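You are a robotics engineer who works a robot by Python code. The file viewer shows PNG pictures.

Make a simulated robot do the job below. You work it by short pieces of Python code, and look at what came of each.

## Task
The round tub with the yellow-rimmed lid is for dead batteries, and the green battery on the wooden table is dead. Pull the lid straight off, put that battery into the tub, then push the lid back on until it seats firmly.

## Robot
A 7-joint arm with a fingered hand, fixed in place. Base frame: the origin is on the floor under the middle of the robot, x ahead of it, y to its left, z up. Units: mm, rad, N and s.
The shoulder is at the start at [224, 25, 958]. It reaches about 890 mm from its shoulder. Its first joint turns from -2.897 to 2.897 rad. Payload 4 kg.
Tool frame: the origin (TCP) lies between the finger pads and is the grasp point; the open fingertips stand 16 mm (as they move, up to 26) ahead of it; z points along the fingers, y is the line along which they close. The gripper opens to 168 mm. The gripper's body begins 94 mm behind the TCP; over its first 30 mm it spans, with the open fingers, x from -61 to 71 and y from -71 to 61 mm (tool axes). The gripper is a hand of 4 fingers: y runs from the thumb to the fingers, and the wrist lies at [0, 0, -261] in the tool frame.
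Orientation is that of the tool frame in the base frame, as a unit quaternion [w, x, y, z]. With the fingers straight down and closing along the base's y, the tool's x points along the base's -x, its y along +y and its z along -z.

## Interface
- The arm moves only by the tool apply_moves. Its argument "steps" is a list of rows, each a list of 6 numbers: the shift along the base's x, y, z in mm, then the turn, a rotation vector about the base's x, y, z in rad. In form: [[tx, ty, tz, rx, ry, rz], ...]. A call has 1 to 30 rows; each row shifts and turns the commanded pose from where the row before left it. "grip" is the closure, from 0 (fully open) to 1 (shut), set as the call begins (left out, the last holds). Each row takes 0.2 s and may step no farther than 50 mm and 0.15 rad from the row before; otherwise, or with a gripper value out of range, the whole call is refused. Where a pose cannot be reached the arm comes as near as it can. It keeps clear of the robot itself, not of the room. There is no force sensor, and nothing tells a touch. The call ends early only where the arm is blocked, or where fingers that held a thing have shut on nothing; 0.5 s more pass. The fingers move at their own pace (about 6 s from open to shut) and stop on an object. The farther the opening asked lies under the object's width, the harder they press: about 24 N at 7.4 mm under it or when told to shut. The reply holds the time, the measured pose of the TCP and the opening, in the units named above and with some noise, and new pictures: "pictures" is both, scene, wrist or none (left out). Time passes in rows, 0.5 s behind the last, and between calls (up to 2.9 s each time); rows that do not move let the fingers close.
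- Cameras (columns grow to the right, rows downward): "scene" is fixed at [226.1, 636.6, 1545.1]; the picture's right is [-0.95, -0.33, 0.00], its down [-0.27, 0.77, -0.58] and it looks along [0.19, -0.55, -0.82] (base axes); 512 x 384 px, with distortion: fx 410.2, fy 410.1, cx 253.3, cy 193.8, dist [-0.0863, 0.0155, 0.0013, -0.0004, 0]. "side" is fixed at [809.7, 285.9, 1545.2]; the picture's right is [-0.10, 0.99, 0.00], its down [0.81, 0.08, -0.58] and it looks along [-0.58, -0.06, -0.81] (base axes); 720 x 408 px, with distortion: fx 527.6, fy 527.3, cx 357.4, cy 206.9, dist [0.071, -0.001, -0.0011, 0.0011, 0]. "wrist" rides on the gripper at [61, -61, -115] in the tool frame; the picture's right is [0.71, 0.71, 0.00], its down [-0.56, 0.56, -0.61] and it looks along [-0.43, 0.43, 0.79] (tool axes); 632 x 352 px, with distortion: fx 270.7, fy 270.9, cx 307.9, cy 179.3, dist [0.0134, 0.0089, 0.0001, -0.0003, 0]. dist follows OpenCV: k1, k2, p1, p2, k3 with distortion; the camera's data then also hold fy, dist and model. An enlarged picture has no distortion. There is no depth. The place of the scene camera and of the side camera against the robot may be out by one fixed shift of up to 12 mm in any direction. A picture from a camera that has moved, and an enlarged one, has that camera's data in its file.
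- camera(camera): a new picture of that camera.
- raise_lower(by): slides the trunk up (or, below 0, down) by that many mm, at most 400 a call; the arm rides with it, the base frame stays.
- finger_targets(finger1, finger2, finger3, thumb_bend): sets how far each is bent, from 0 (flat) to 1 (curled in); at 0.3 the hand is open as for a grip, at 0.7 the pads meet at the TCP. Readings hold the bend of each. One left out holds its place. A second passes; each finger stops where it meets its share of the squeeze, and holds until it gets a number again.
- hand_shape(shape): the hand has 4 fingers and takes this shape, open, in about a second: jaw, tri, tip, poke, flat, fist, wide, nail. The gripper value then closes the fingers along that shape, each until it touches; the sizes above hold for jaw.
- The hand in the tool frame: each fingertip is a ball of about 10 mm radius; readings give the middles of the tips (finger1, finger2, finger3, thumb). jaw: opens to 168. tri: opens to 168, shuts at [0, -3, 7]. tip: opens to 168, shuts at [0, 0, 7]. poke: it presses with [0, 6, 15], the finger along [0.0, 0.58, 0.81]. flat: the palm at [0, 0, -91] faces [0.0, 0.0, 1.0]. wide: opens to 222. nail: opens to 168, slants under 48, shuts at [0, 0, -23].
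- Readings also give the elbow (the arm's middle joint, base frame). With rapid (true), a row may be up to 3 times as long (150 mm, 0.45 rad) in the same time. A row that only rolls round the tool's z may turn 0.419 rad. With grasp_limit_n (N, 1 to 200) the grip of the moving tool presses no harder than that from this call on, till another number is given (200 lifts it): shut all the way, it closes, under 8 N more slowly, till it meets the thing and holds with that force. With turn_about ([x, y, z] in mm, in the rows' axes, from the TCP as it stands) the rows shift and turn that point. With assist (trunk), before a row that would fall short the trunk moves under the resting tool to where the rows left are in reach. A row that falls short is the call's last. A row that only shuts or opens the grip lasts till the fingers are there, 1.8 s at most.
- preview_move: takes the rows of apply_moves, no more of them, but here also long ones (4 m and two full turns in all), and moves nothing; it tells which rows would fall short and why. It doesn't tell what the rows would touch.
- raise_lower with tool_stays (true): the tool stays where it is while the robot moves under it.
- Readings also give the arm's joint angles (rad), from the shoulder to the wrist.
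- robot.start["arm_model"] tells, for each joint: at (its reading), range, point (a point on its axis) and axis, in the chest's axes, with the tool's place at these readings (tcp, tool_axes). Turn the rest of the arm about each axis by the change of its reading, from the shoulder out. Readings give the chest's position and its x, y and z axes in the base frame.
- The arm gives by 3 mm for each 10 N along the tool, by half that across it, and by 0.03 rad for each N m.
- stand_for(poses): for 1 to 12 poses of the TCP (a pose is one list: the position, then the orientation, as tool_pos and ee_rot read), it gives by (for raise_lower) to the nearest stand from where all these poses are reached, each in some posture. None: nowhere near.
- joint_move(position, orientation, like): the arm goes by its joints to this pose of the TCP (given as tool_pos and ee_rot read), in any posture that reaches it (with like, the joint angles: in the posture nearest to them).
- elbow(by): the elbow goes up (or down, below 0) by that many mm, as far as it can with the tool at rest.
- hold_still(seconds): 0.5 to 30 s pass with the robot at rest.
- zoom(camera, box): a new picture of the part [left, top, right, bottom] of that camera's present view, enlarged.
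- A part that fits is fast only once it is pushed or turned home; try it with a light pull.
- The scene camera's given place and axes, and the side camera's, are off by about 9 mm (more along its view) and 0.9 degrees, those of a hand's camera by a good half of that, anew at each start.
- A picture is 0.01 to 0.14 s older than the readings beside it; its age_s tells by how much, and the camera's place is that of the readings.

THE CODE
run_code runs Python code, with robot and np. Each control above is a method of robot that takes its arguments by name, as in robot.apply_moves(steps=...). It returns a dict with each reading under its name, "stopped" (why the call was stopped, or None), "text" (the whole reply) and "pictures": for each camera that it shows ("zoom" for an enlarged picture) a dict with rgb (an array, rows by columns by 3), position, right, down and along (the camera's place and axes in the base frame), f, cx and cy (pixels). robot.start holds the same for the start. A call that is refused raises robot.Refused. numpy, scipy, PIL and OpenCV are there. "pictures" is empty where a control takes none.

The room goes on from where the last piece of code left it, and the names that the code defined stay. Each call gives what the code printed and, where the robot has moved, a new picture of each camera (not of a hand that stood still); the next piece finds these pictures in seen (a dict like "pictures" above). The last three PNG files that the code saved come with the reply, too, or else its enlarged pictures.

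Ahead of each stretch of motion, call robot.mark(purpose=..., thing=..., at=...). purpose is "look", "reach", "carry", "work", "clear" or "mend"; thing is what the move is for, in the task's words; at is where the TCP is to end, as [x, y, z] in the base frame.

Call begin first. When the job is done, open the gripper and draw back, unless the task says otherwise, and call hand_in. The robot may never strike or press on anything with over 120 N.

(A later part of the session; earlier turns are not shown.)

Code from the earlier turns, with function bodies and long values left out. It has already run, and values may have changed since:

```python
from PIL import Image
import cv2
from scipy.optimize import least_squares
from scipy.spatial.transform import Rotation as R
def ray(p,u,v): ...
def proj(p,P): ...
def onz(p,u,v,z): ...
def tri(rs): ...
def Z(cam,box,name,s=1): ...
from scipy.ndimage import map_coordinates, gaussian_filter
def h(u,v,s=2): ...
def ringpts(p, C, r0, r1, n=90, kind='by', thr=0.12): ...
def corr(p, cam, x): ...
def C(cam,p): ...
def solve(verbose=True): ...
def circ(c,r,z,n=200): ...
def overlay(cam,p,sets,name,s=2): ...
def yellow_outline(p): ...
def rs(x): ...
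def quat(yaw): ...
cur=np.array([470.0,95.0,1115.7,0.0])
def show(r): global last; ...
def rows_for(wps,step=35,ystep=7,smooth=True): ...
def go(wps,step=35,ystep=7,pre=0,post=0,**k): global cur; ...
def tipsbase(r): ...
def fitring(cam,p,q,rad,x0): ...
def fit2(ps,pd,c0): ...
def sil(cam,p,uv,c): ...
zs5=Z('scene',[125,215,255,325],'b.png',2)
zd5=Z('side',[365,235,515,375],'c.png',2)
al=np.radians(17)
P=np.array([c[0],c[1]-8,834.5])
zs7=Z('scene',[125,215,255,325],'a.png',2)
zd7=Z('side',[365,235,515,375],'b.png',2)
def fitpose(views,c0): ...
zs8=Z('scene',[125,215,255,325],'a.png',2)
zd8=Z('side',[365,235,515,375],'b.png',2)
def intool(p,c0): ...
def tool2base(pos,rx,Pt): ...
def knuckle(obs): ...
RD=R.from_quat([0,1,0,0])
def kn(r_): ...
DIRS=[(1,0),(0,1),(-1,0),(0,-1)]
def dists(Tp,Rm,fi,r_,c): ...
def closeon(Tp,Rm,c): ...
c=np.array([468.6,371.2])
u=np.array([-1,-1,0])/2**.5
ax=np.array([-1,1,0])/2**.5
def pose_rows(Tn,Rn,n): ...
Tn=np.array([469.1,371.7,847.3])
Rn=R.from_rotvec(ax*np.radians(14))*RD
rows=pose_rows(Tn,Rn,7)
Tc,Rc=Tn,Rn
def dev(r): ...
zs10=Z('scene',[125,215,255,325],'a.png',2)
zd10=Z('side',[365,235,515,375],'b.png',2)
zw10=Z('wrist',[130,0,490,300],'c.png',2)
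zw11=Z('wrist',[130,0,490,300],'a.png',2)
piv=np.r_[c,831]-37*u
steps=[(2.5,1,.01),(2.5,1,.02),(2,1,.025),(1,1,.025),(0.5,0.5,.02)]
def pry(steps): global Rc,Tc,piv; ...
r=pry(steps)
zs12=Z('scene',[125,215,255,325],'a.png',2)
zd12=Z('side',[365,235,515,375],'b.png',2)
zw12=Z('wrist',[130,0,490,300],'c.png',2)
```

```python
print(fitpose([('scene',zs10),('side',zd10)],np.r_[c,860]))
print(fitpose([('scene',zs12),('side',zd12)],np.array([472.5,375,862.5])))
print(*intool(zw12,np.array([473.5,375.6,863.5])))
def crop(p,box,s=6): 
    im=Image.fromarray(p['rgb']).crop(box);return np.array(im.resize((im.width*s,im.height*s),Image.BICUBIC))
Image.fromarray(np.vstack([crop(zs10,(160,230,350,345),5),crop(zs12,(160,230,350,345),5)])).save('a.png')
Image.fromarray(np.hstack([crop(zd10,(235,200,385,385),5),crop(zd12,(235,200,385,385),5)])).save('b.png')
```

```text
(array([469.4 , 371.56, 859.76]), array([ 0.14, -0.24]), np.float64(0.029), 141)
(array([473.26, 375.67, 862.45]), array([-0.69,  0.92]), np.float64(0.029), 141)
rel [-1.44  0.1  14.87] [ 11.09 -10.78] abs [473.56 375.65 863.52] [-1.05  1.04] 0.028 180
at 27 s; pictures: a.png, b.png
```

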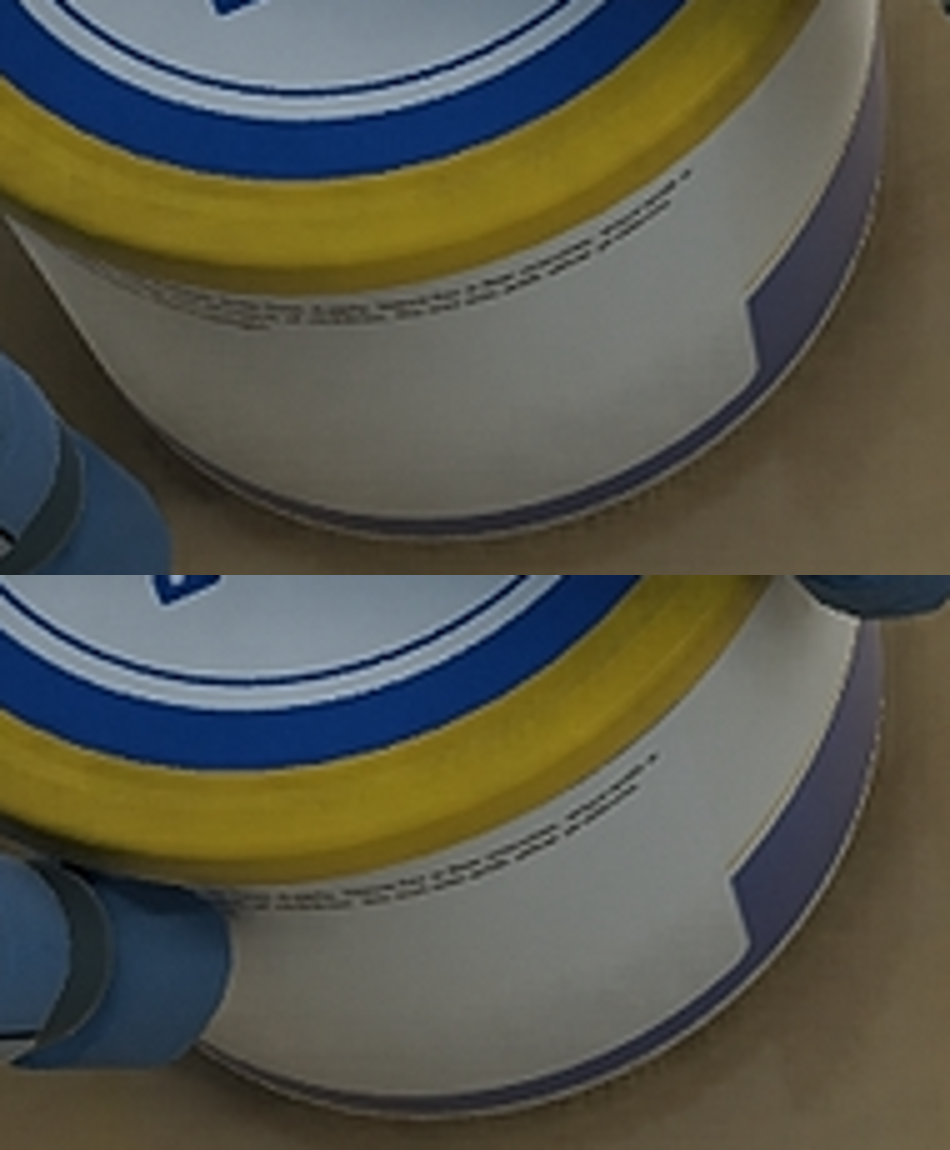

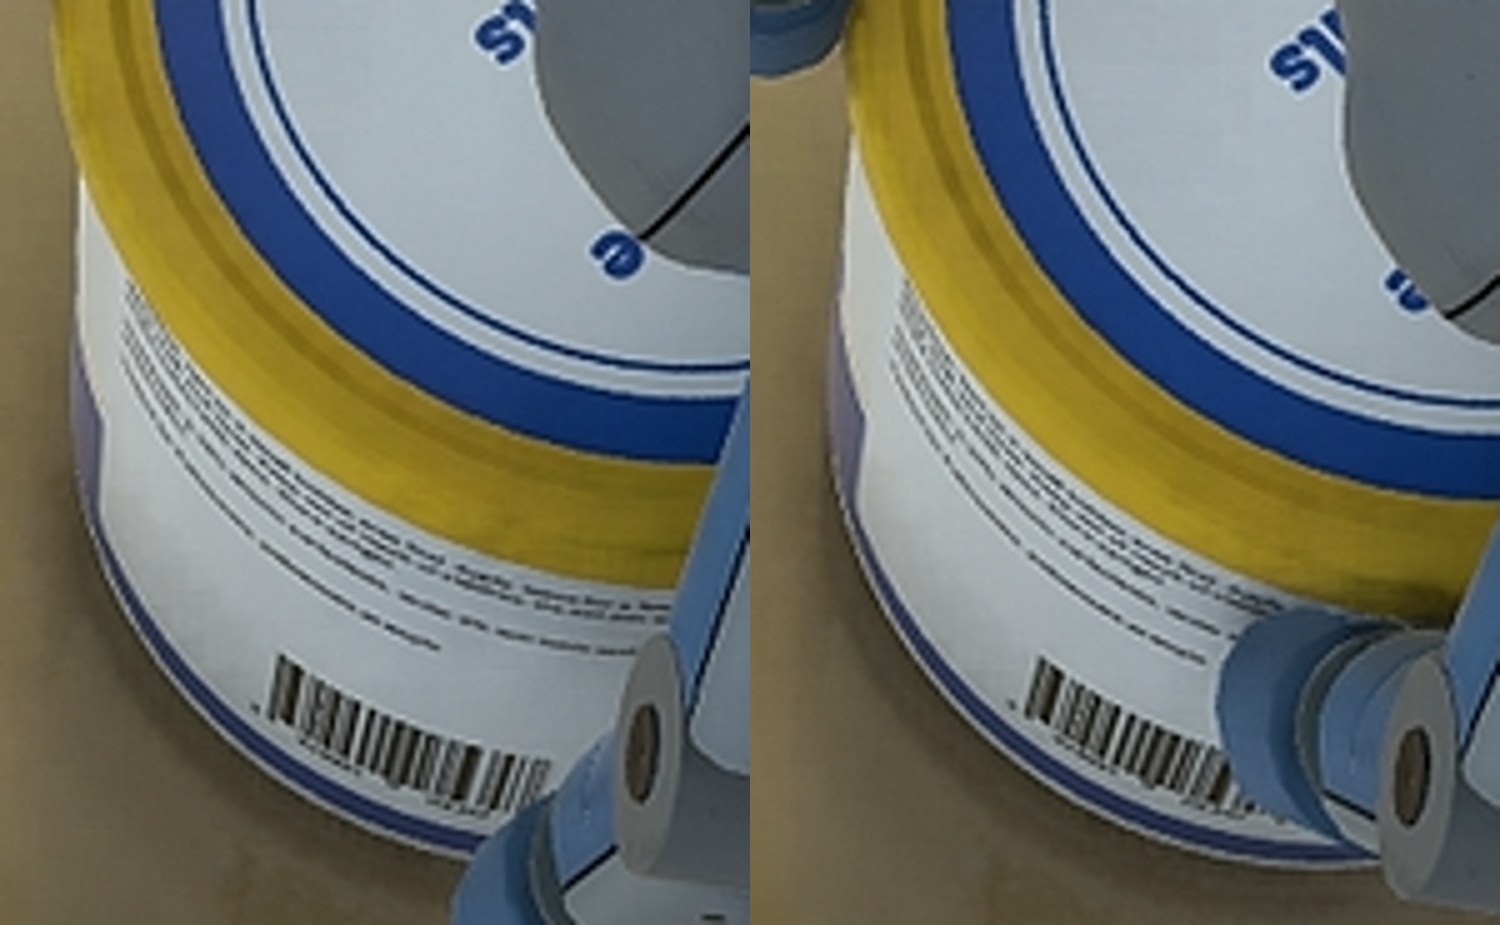

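```python
c10=np.array([469.4,371.56])
def gray(p,s): return gaussian_filter(np.log(p['rgb'].astype(float).mean(2)+10),s)
def tubpts(cam,p,polys):
    a,z=np.meshgrid(np.linspace(0,2*np.pi,700),np.arange(756,830,1.0));rr=49.3+0.047*(z-755)
    Pw=np.c_[(c10[0]+rr*np.cos(a)).ravel(),(c10[1]+rr*np.sin(a)).ravel(),z.ravel()]
    pp=C(cam,p);n=np.c_[np.cos(a).ravel(),np.sin(a).ravel(),-0.047+0*z.ravel()]
    v=pp['position']-Pw;v/=np.linalg.norm(v,axis=1)[:,None]
    Pw=Pw[(n*v).sum(1)>0.1];uv=proj(pp,Pw)
    m=np.zeros(p['rgb'].shape[:2],np.uint8);cv2.fillPoly(m,[np.int32(np.array(q)/2) for q in polys],1)
    return Pw[m[uv[:,1].round().astype(int),uv[:,0].round().astype(int)]>0]
TP={'scene':tubpts('scene',zs10,[[(440,585),(520,570),(595,527),(640,500),(668,530),(640,610),(560,665),(450,665)]]),
    'side':tubpts('side',zd10,[[(505,520),(520,515),(560,570),(640,620),(640,725),(570,700),(510,620)]])}
def tubpose(ps,pd,x0=np.zeros(6)):
    O=np.r_[c10,859.76];x=np.array(x0,float)
    for sg in(3,1.5,0.8):
        dat=[]
        for cam,p0,p1 in(('scene',zs10,ps),('side',zd10,pd)):
            g0=gray(p0,sg);g1=gray(p1,sg);uv=proj(C(cam,p0),TP[cam])
            dat.append((C(cam,p1),g1,map_coordinates(g0,uv.T[::-1],order=1),TP[cam]))
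        def f(x):
            o=[]
            for pp,g1,v0,Pw in dat:
                uv=proj(pp,O+x[:3]+R.from_rotvec(x[3:]/100).apply(Pw-O));d=map_coordinates(g1,uv.T[::-1],order=1)-v0;o.append(d-np.median(d))
            return np.concatenate(o)
        s=least_squares(lambda y:f(y-10),x+10,diff_step=5e-3,loss='soft_l1',f_scale=.04);x=s.x-10
    return O+x[:3],np.degrees(x[3:]/100),np.std(s.fun)
print('now',tubpose(zs12,zd12,[3,3,2,-3,3,0]))
print('ref5',tubpose(zs5,zd5,[-2.4,-3.8,13,0,0,0]),fitpose([('scene',zs5),('side',zd5)],np.array([467,367.8,872.8])))
print('ref7',tubpose(zs7,zd7,[-2.3,-3.5,0.4,0,0,0]),fitpose([('scene',zs7),('side',zd7)],np.array([467,368,860])))
print('ref8',tubpose(zs8,zd8,[-2,6.5,4.5,-10,0,0]),fitpose([('scene',zs8),('side',zd8)],np.array([467.5,378.2,865])))
```

```text
now (array([472.07, 374.52, 861.21]), array([-1.39,  1.53, -0.36]), np.float64(0.03246899139541237))
ref5 (array([466.83, 367.67, 872.49]), array([ 0.22, -0.22,  0.02]), np.float64(0.03836958003041236)) (array([467.09, 367.78, 872.78]), array([ 0.17, -0.29]), np.float64(0.03), 166)
ref7 (array([466.87, 367.74, 860.1 ]), array([-0.32, -0.1 ,  0.14]), np.float64(0.04371866596076755)) (array([467.14, 368.06, 860.2 ]), array([-0.44, -0.22]), np.float64(0.038), 129)
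ref8 (array([468.46, 377.75, 863.42]), array([-5.71,  0.44,  0.67]), np.float64(0.04526665710904003)) (array([468.72, 378.27, 863.71]), array([-5.2 ,  0.64]), np.float64(0.024), 81)
at 27 s; pictures: none, as the robot has not moved
```

```python
r=pry([(0.3,0.7,.015),(0.3,0.7,.025),(0.2,0.6,.02),(0,0,.01)])
zs13=Z('scene',[125,215,255,325],'a.png',2)
zd13=Z('side',[365,235,515,375],'b.png',2)
zw13=Z('wrist',[130,0,490,300],'c.png',2)
o=intool(zw13,np.array([473.5,375.6,865]));print(*o)
print('lid',fitpose([('scene',zs13),('side',zd13)],o[4]));print('tub',tubpose(zs13,zd13,[3,3,2,-3,3,0]))
```

```text
t 28.3 stopped None pos [472.7, 372.2, 852.2] yaw,rx,ry [ -1.64 -14.27  14.91] gap 103.6 bend [0.45, 0.44, 0.45, 0.45] jaw
 tips [[62.6, 0.1, 7.0], [-0.6, 63.9, 4.9], [-60.7, -0.6, 6.5], [0.1, -61.9, 5.9]] 
 base [[410.4, 372.3, 861.3], [469.8, 432.9, 831.8], [529.8, 368.3, 831.1], [473.3, 310.8, 861.9]] 
 joints [-0.654, -0.119, 0.792, 1.262, 0.014, 1.443, -0.813] elbow [341.1, 249.2, 1194.2] cmd [466.82 369.42 843.91   0.  ]
 deflection [5.88 2.78 8.29] [ 2.42 -2.13  0.19] chest [0.3, 0.2, 1036.9] [-0.0003, 0.0, 1.0]
rel [-1.66 -0.07 15.38] [ 11.57 -11.23] abs [474.61 376.44 865.97] [-2.81  3.31] 0.028 180
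lid (array([474.92, 376.71, 864.71]), array([-2.39,  3.13]), np.float64(0.03), 166)
tub (array([473.78, 375.52, 863.29]), array([-3.45,  3.71, -0.06]), np.float64(0.03711414037463481))
at 28 s; pictures: scene, wrist, side, a.png, b.png, c.png
```

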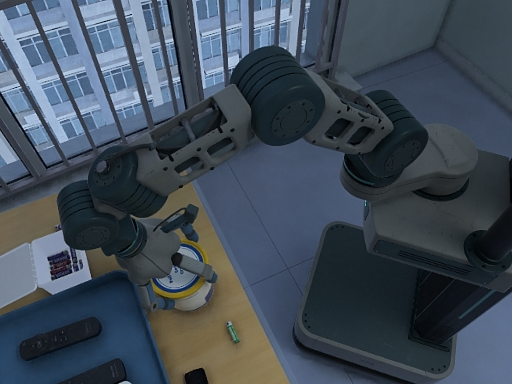

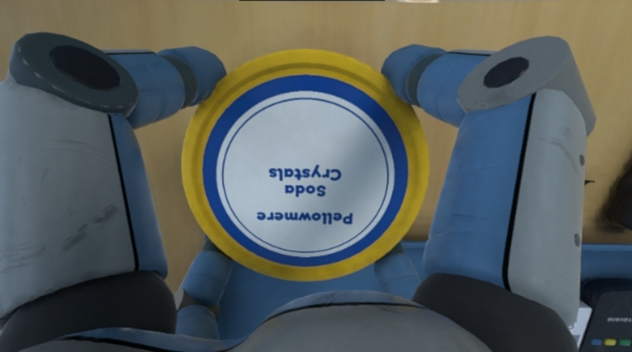

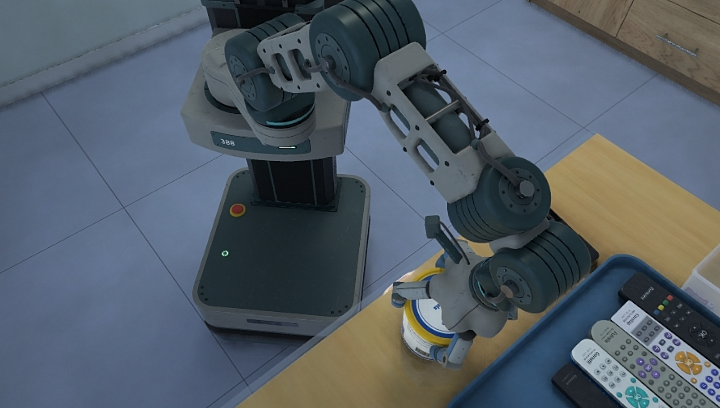

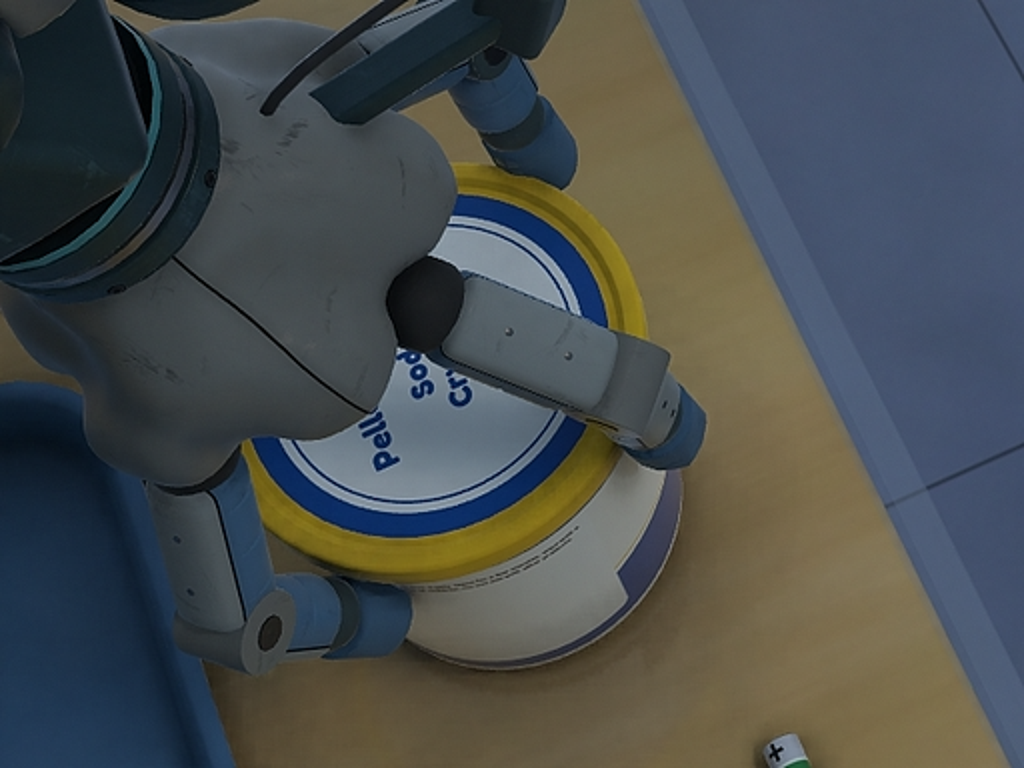

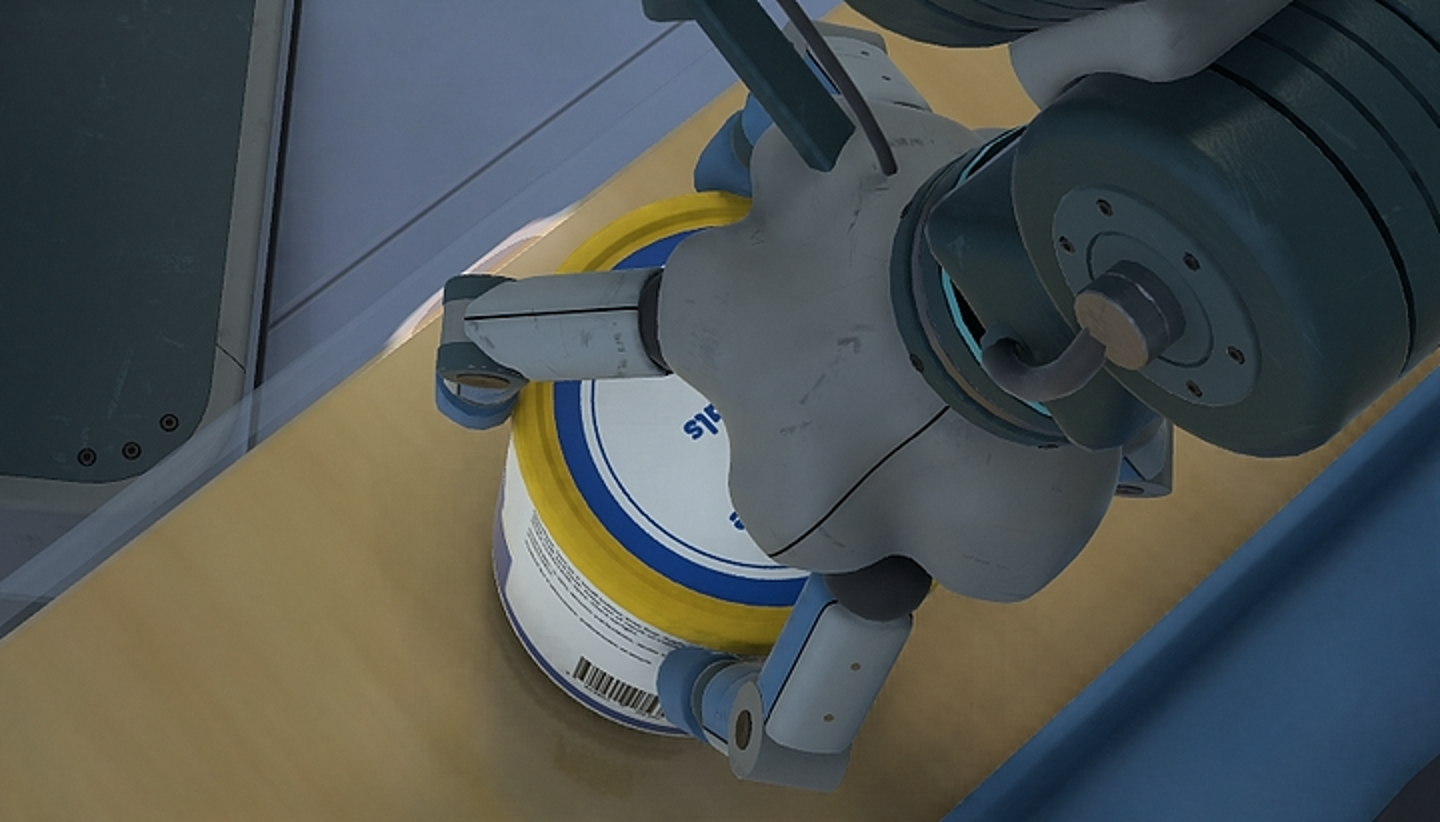

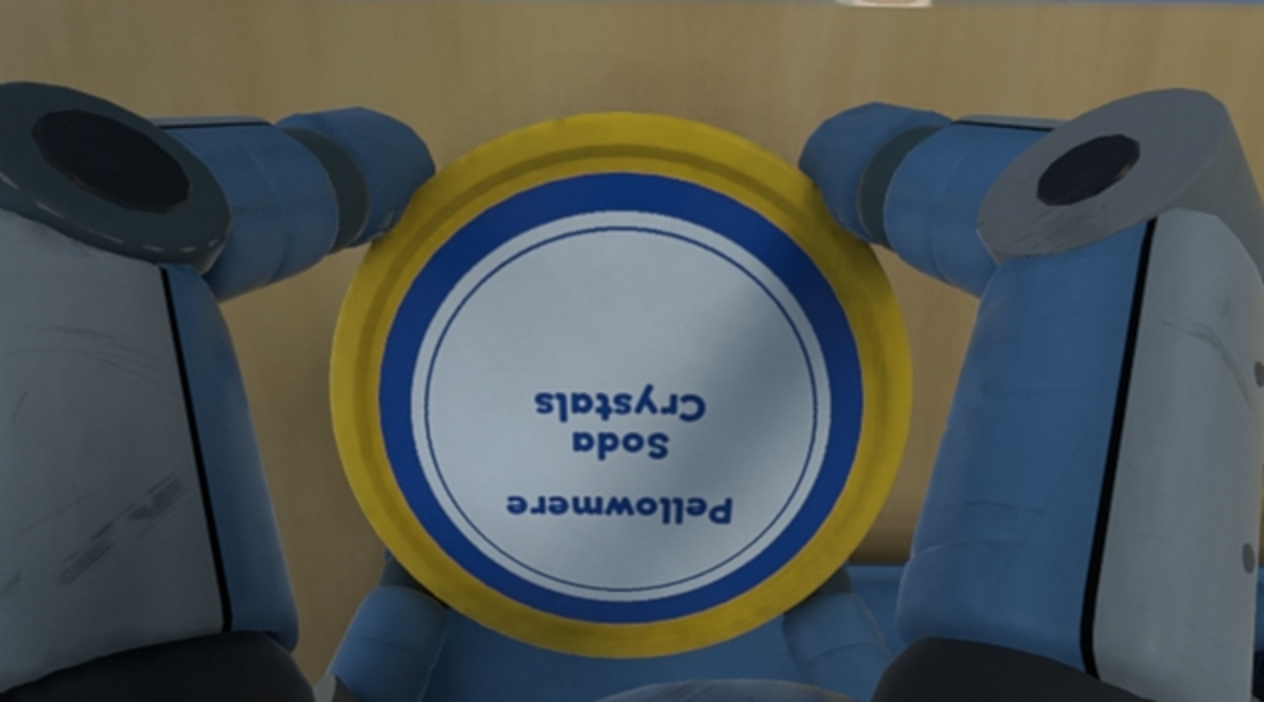

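```python
robot.mark(purpose='work',thing='yellow-rimmed lid',at=Tc.round(1).tolist())
r=robot.apply_moves(steps=[[0]*6]*2,grip=0.48,grasp_limit_n=7);show(r);dev(r)
zs14=Z('scene',[125,215,255,325],'a.png',2)
zd14=Z('side',[365,235,515,375],'b.png',2)
zw14=Z('wrist',[130,0,490,300],'c.png',2)
o=intool(zw14,np.array([472,374,864]));print(*o)
print('lid',fitpose([('scene',zs14),('side',zd14)],o[4]));print('tub',tubpose(zs14,zd14,[*(o[4][:2]-c10-1),2,-3,3,0]))
```

```text
t 29.2 stopped None pos [469.4, 370.6, 848.0] yaw,rx,ry [ -2.05 -15.38  15.93] gap 106.9 bend [0.44, 0.43, 0.45, 0.45] jaw
 tips [[64.4, -0.1, 7.3], [-0.1, 66.2, 5.4], [-63.4, -0.2, 6.7], [-0.2, -61.9, 6.9]] 
 base [[405.4, 370.8, 858.3], [465.5, 433.0, 825.4], [528.7, 366.4, 825.0], [470.1, 309.1, 857.9]] 
 joints [-0.649, -0.129, 0.813, 1.246, 0.028, 1.468, -0.822] elbow [344.9, 250.0, 1193.4] cmd [466.82 369.42 843.91   0.  ]
 deflection [2.58 1.18 4.09] [ 1.24 -1.21  0.11] chest [0.1, 0.1, 1036.8] [-0.0005, -0.0002, 1.0]
rel [-2.18 -0.77 16.59] [ 13.23 -12.77] abs [472.34 372.85 864.47] [-2.2   2.67] 0.03 180
lid (array([471.99, 373.62, 863.42]), array([-1.93,  2.41]), np.float64(0.026), 174)
tub (array([470.84, 372.49, 861.8 ]), array([-1.7 ,  2.19, -0.36]), np.float64(0.03586198614011462))
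at 29 s; pictures: scene, wrist, side, a.png, b.png, c.png
```

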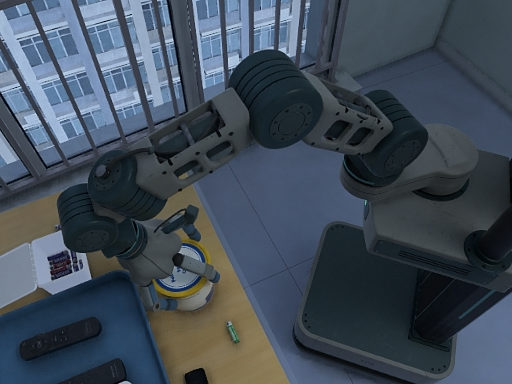

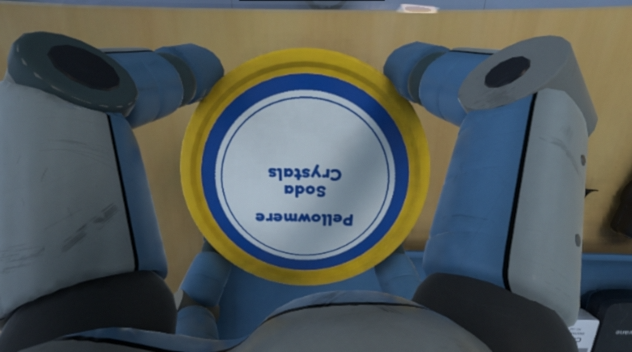

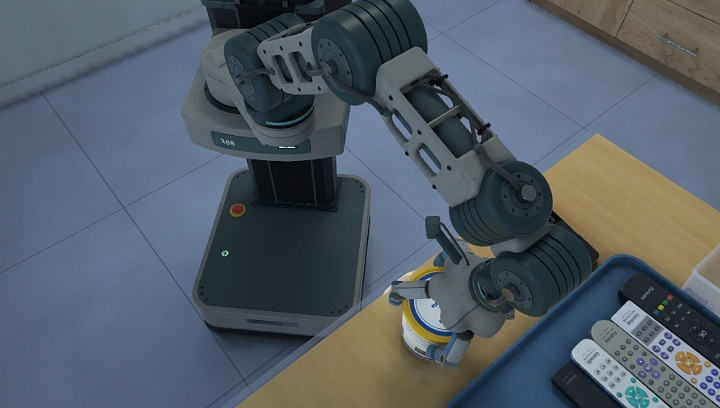

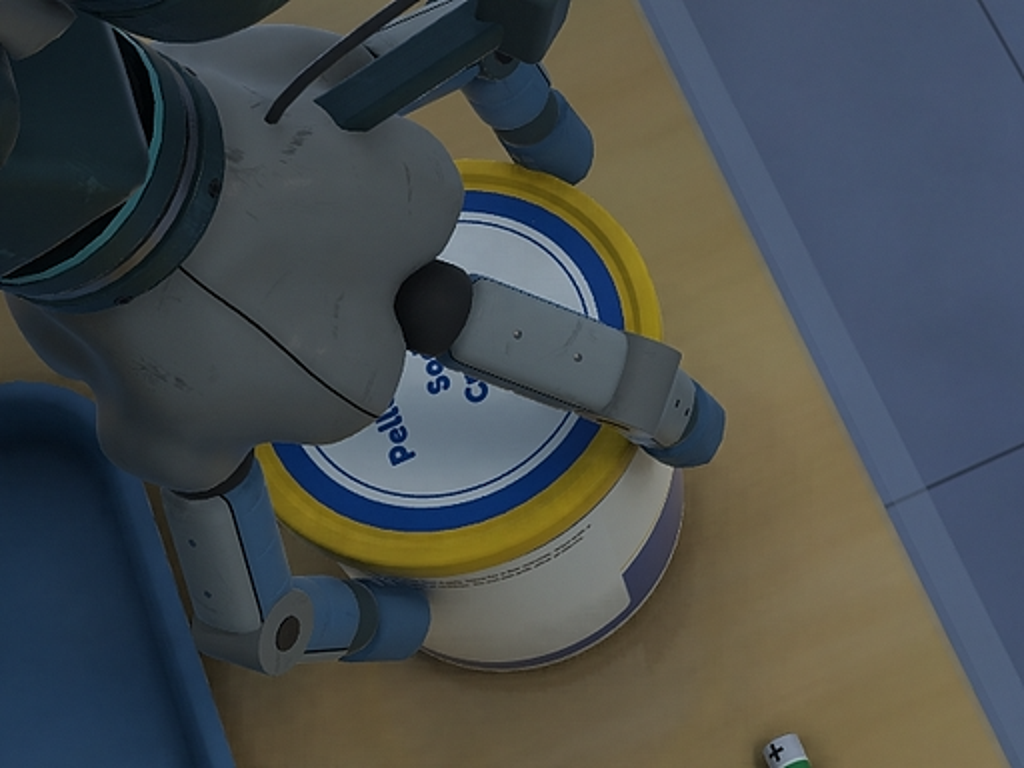

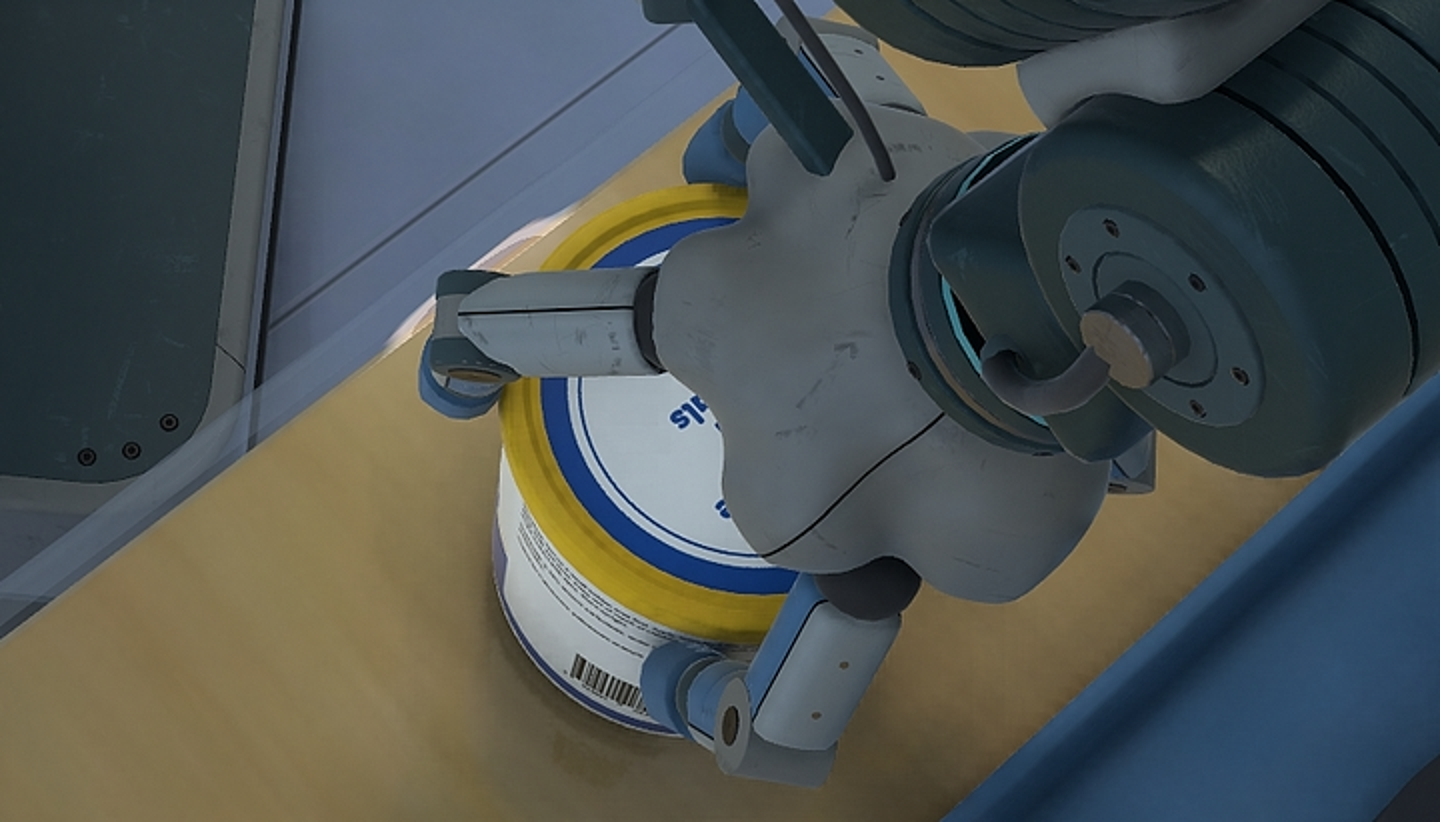

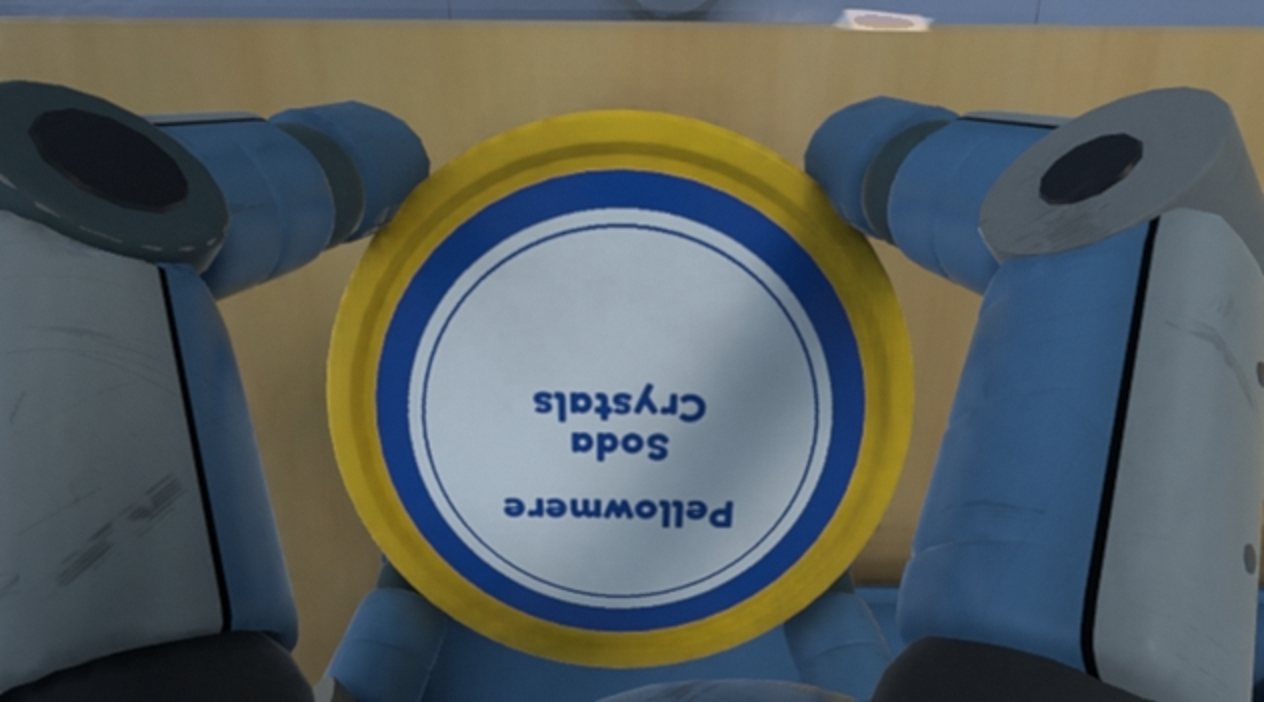

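```python
Tn=np.array([467.2,369.8,868]);Rn=RD
robot.mark(purpose='reach',thing='yellow-rimmed lid',at=Tn.tolist())
r=robot.apply_moves(steps=[[0]*6]*3+pose_rows(Tn,Rn,8),grip=0.17);Tc,Rc=Tn,Rn;cur[:3]=Tc;show(r);dev(r)
zs15=Z('scene',[125,215,255,325],'a.png',2)
zd15=Z('side',[365,235,515,375],'b.png',2)
zw15=Z('wrist',[130,0,490,300],'c.png',2)
o=intool(zw15,np.array([467.5,370,860.5]));print(*o)
print('lid',fitpose([('scene',zs15),('side',zd15)],o[4]));print('tub',tubpose(zs15,zd15,[*(o[4][:2]-c10-.5),0,0,0,0]))
```

```text
t 33.3 stopped None pos [468.7, 370.9, 867.7] yaw,rx,ry [ 0.11 -0.11 -0.  ] gap 139.5 bend [0.37, 0.37, 0.37, 0.37] jaw
 tips [[79.7, -0.2, 7.6], [0.3, 79.6, 6.9], [-78.7, -0.1, 5.9], [-0.7, -79.6, 6.7]] 
 base [[389.0, 370.5, 860.1], [468.2, 450.5, 860.6], [547.4, 370.9, 861.8], [469.6, 291.3, 861.2]] 
 joints [-0.611, -0.183, 0.391, 1.801, 0.002, 0.949, -0.782] elbow [289.0, 188.8, 1266.0] cmd [467.2 369.8 868.    0. ]
 deflection [ 1.5  1.1 -0.3] [-0.11  0.    0.11] chest [0.2, 0.8, 1037.4] [0.0, 0.0003, 1.0]
rel [-0.16 -0.52 -6.47] [-0.  0.] abs [469.16 370.32 860.17] [-0.21 -0.04] 0.028 180
lid (array([468.29, 370.34, 861.02]), array([-0.05, -0.29]), np.float64(0.028), 165)
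tub (array([468.09, 370.32, 859.77]), array([ 0.01, -0.01, -0.39]), np.float64(0.017404690632678195))
at 33 s; pictures: scene, wrist, side, a.png, b.png, c.png
```

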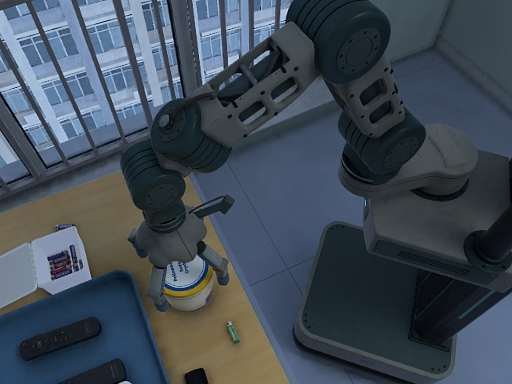

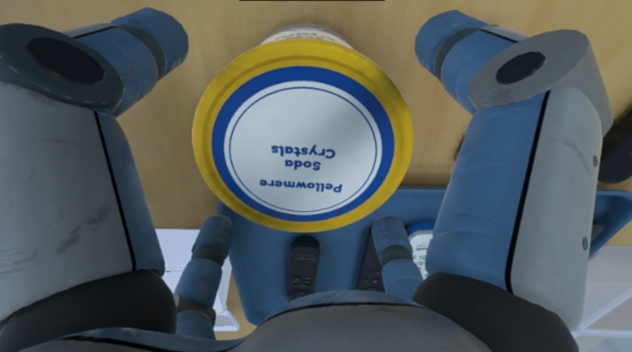

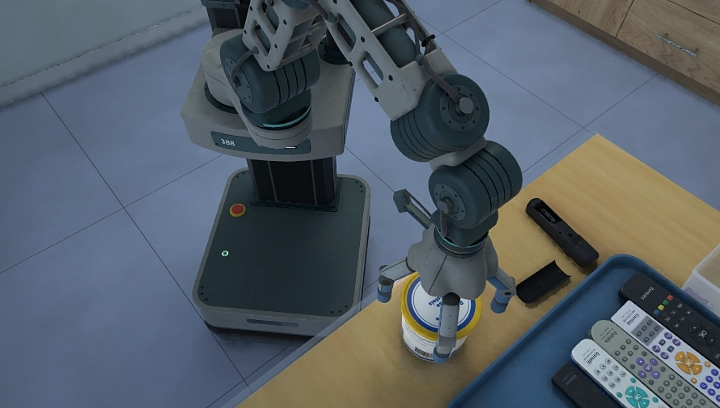

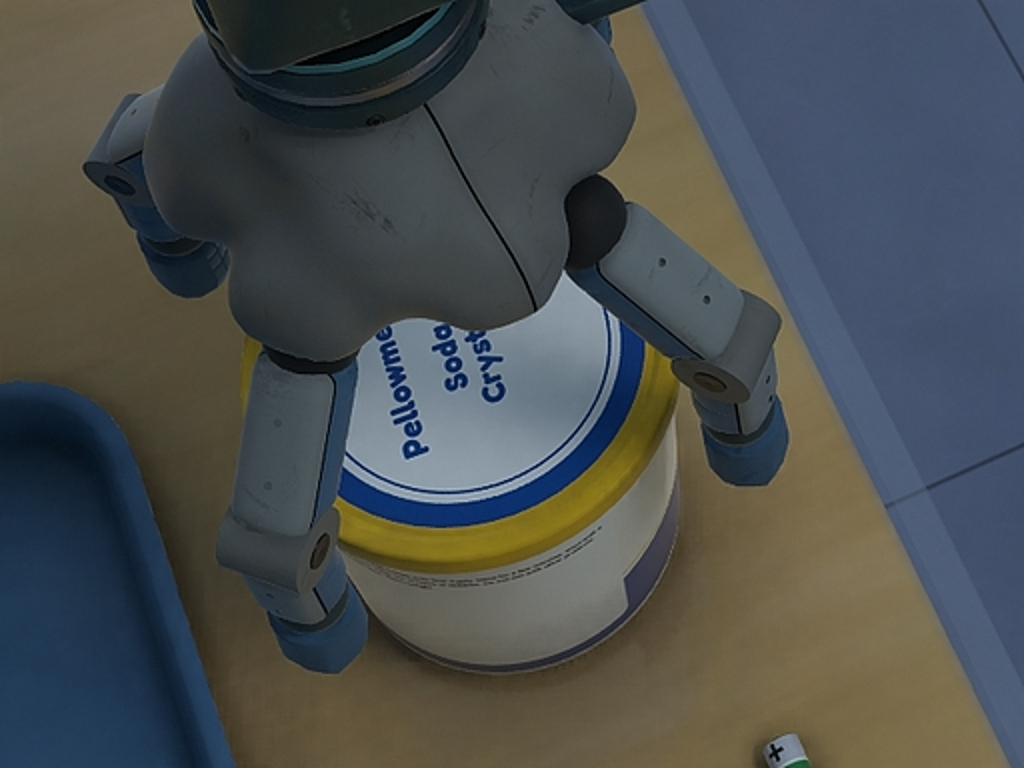

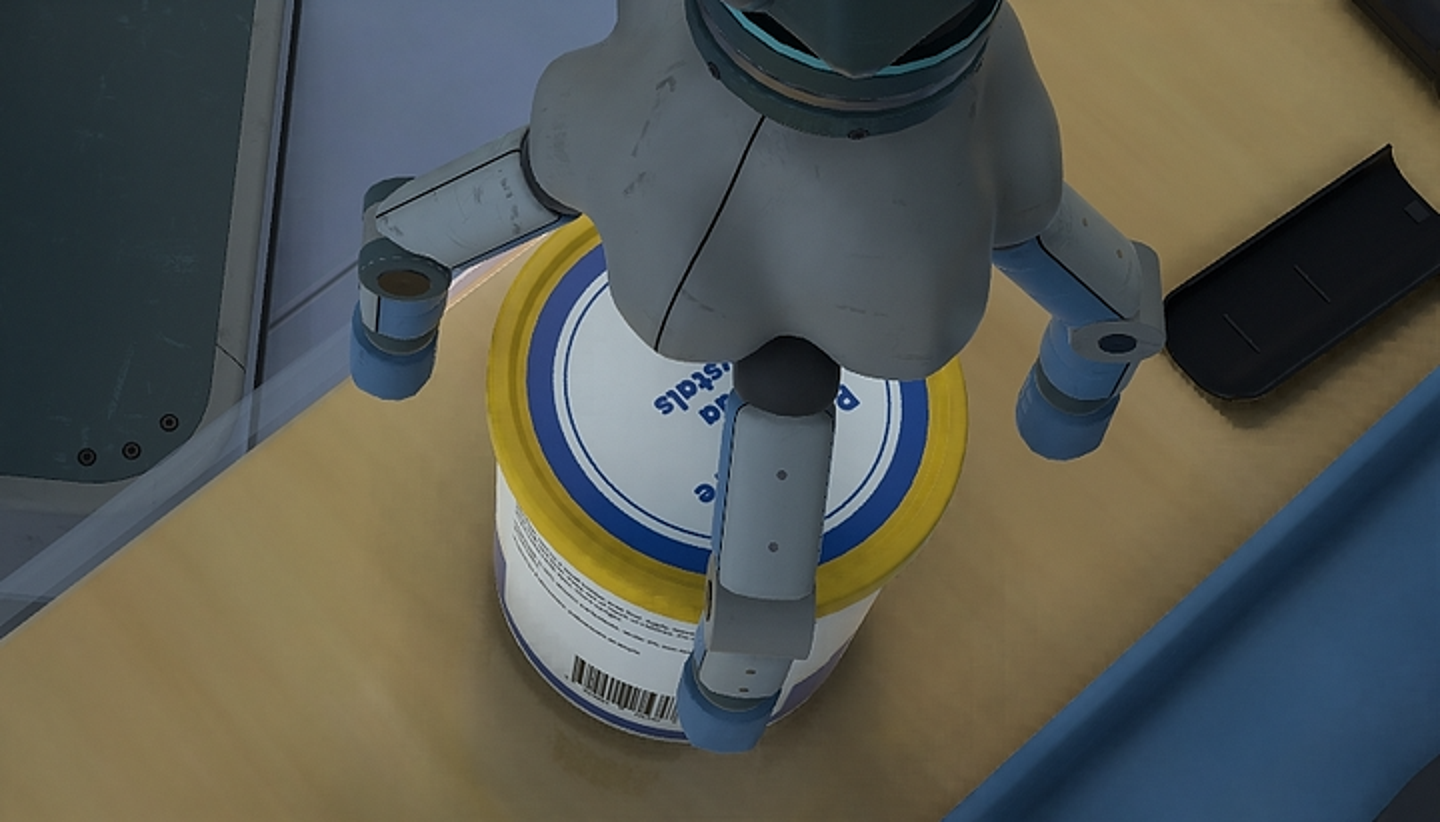

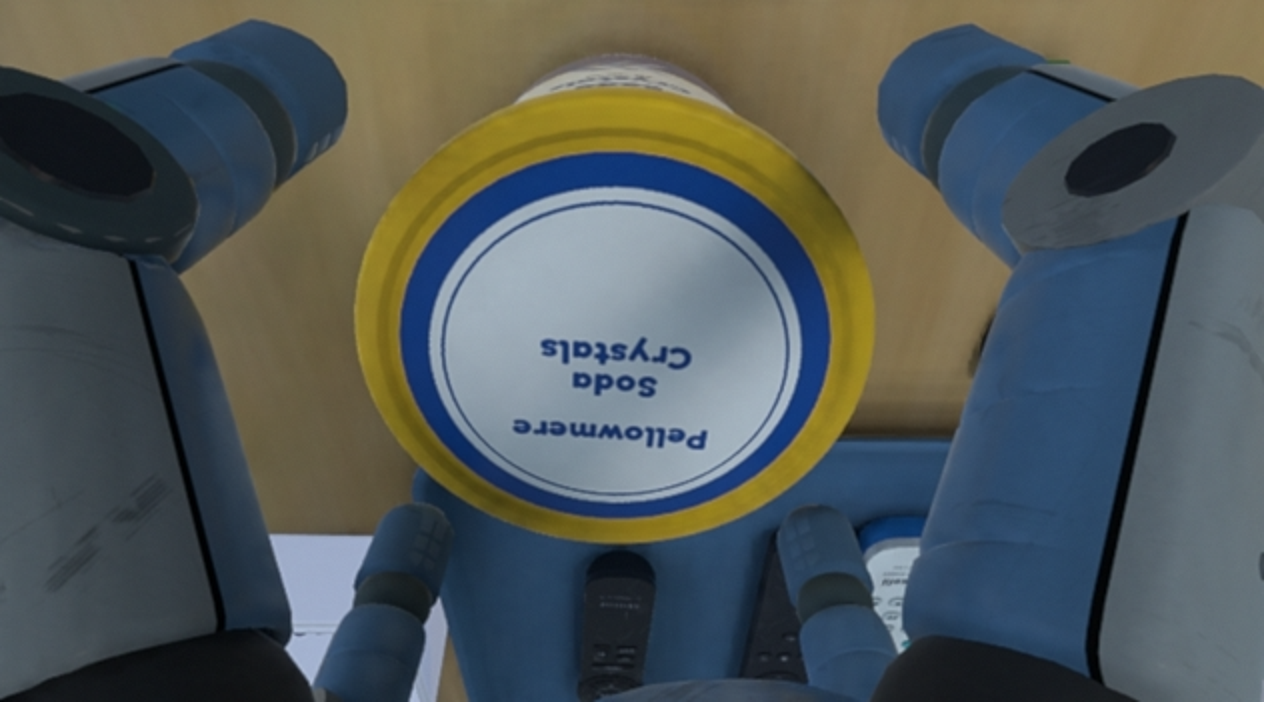

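```python
r=robot.apply_moves(steps=[[0]*6],grip=0.45,grasp_limit_n=8);show(r)
robot.mark(purpose='work',thing='yellow-rimmed lid',at=[467.5,370,895])
r=go([[467.2,369.8,895,0]],step=8)
zs16=Z('scene',[125,215,255,325],'a.png',2)
zd16=Z('side',[365,235,515,375],'b.png',2)
zw16=Z('wrist',[130,0,490,300],'c.png',2)
o=intool(zw16,np.array([468,370,887.5]));print(*o)
print('lid',fitpose([('scene',zs16),('side',zd16)],o[4]));print('tub',tubpose(zs16,zd16,[-1.3,-1.2,0,0,0,0]))
```

```text
t 34.4 stopped None pos [469.1, 370.7, 867.7] yaw,rx,ry [ 0.11 -0.11 -0.11] gap 111.0 bend [0.43, 0.43, 0.44, 0.44] jaw
 tips [[65.4, -0.1, 6.9], [-0.5, 65.3, 7.2], [-64.6, -0.4, 6.0], [0.2, -65.4, 7.0]] 
 base [[403.7, 370.5, 860.7], [469.5, 436.0, 860.4], [533.7, 370.4, 861.8], [469.0, 305.3, 860.8]] 
 joints [-0.611, -0.183, 0.393, 1.801, 0.003, 0.949, -0.782] elbow [289.0, 188.8, 1266.0] cmd [467.2 369.8 868.    0. ]
t 35.8 stopped None pos [467.5, 370.1, 895.6] yaw,rx,ry [ 0.11 -0.11 -0.11] gap 111.0 bend [0.43, 0.43, 0.44, 0.44] jaw
 tips [[65.4, -0.1, 6.9], [-0.5, 65.3, 7.2], [-65.8, 0.6, 7.1], [0.2, -65.4, 7.0]] 
 base [[402.1, 369.9, 888.6], [467.9, 435.4, 888.3], [533.3, 370.8, 888.6], [467.4, 304.7, 888.7]] 
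 joints [-0.609, -0.183, 0.347, 1.765, 0.003, 1.031, -0.782] elbow [282.4, 181.6, 1272.7] cmd [467.2 369.8 895.    0. ]
rel [-1.18 -0.38 -6.27] [0.02 0.07] abs [466.49 370.61 888.66] [-0.06 -0.04] 0.033 180
lid (array([467.61, 370.33, 888.25]), array([-0.02, -0.18]), np.float64(0.034), 167)
tub (array([467.78, 370.19, 859.77]), array([ 0.08, -0.07, -0.46]), np.float64(0.03641450352213683))
at 36 s; pictures: scene, wrist, side, a.png, b.png, c.png
```

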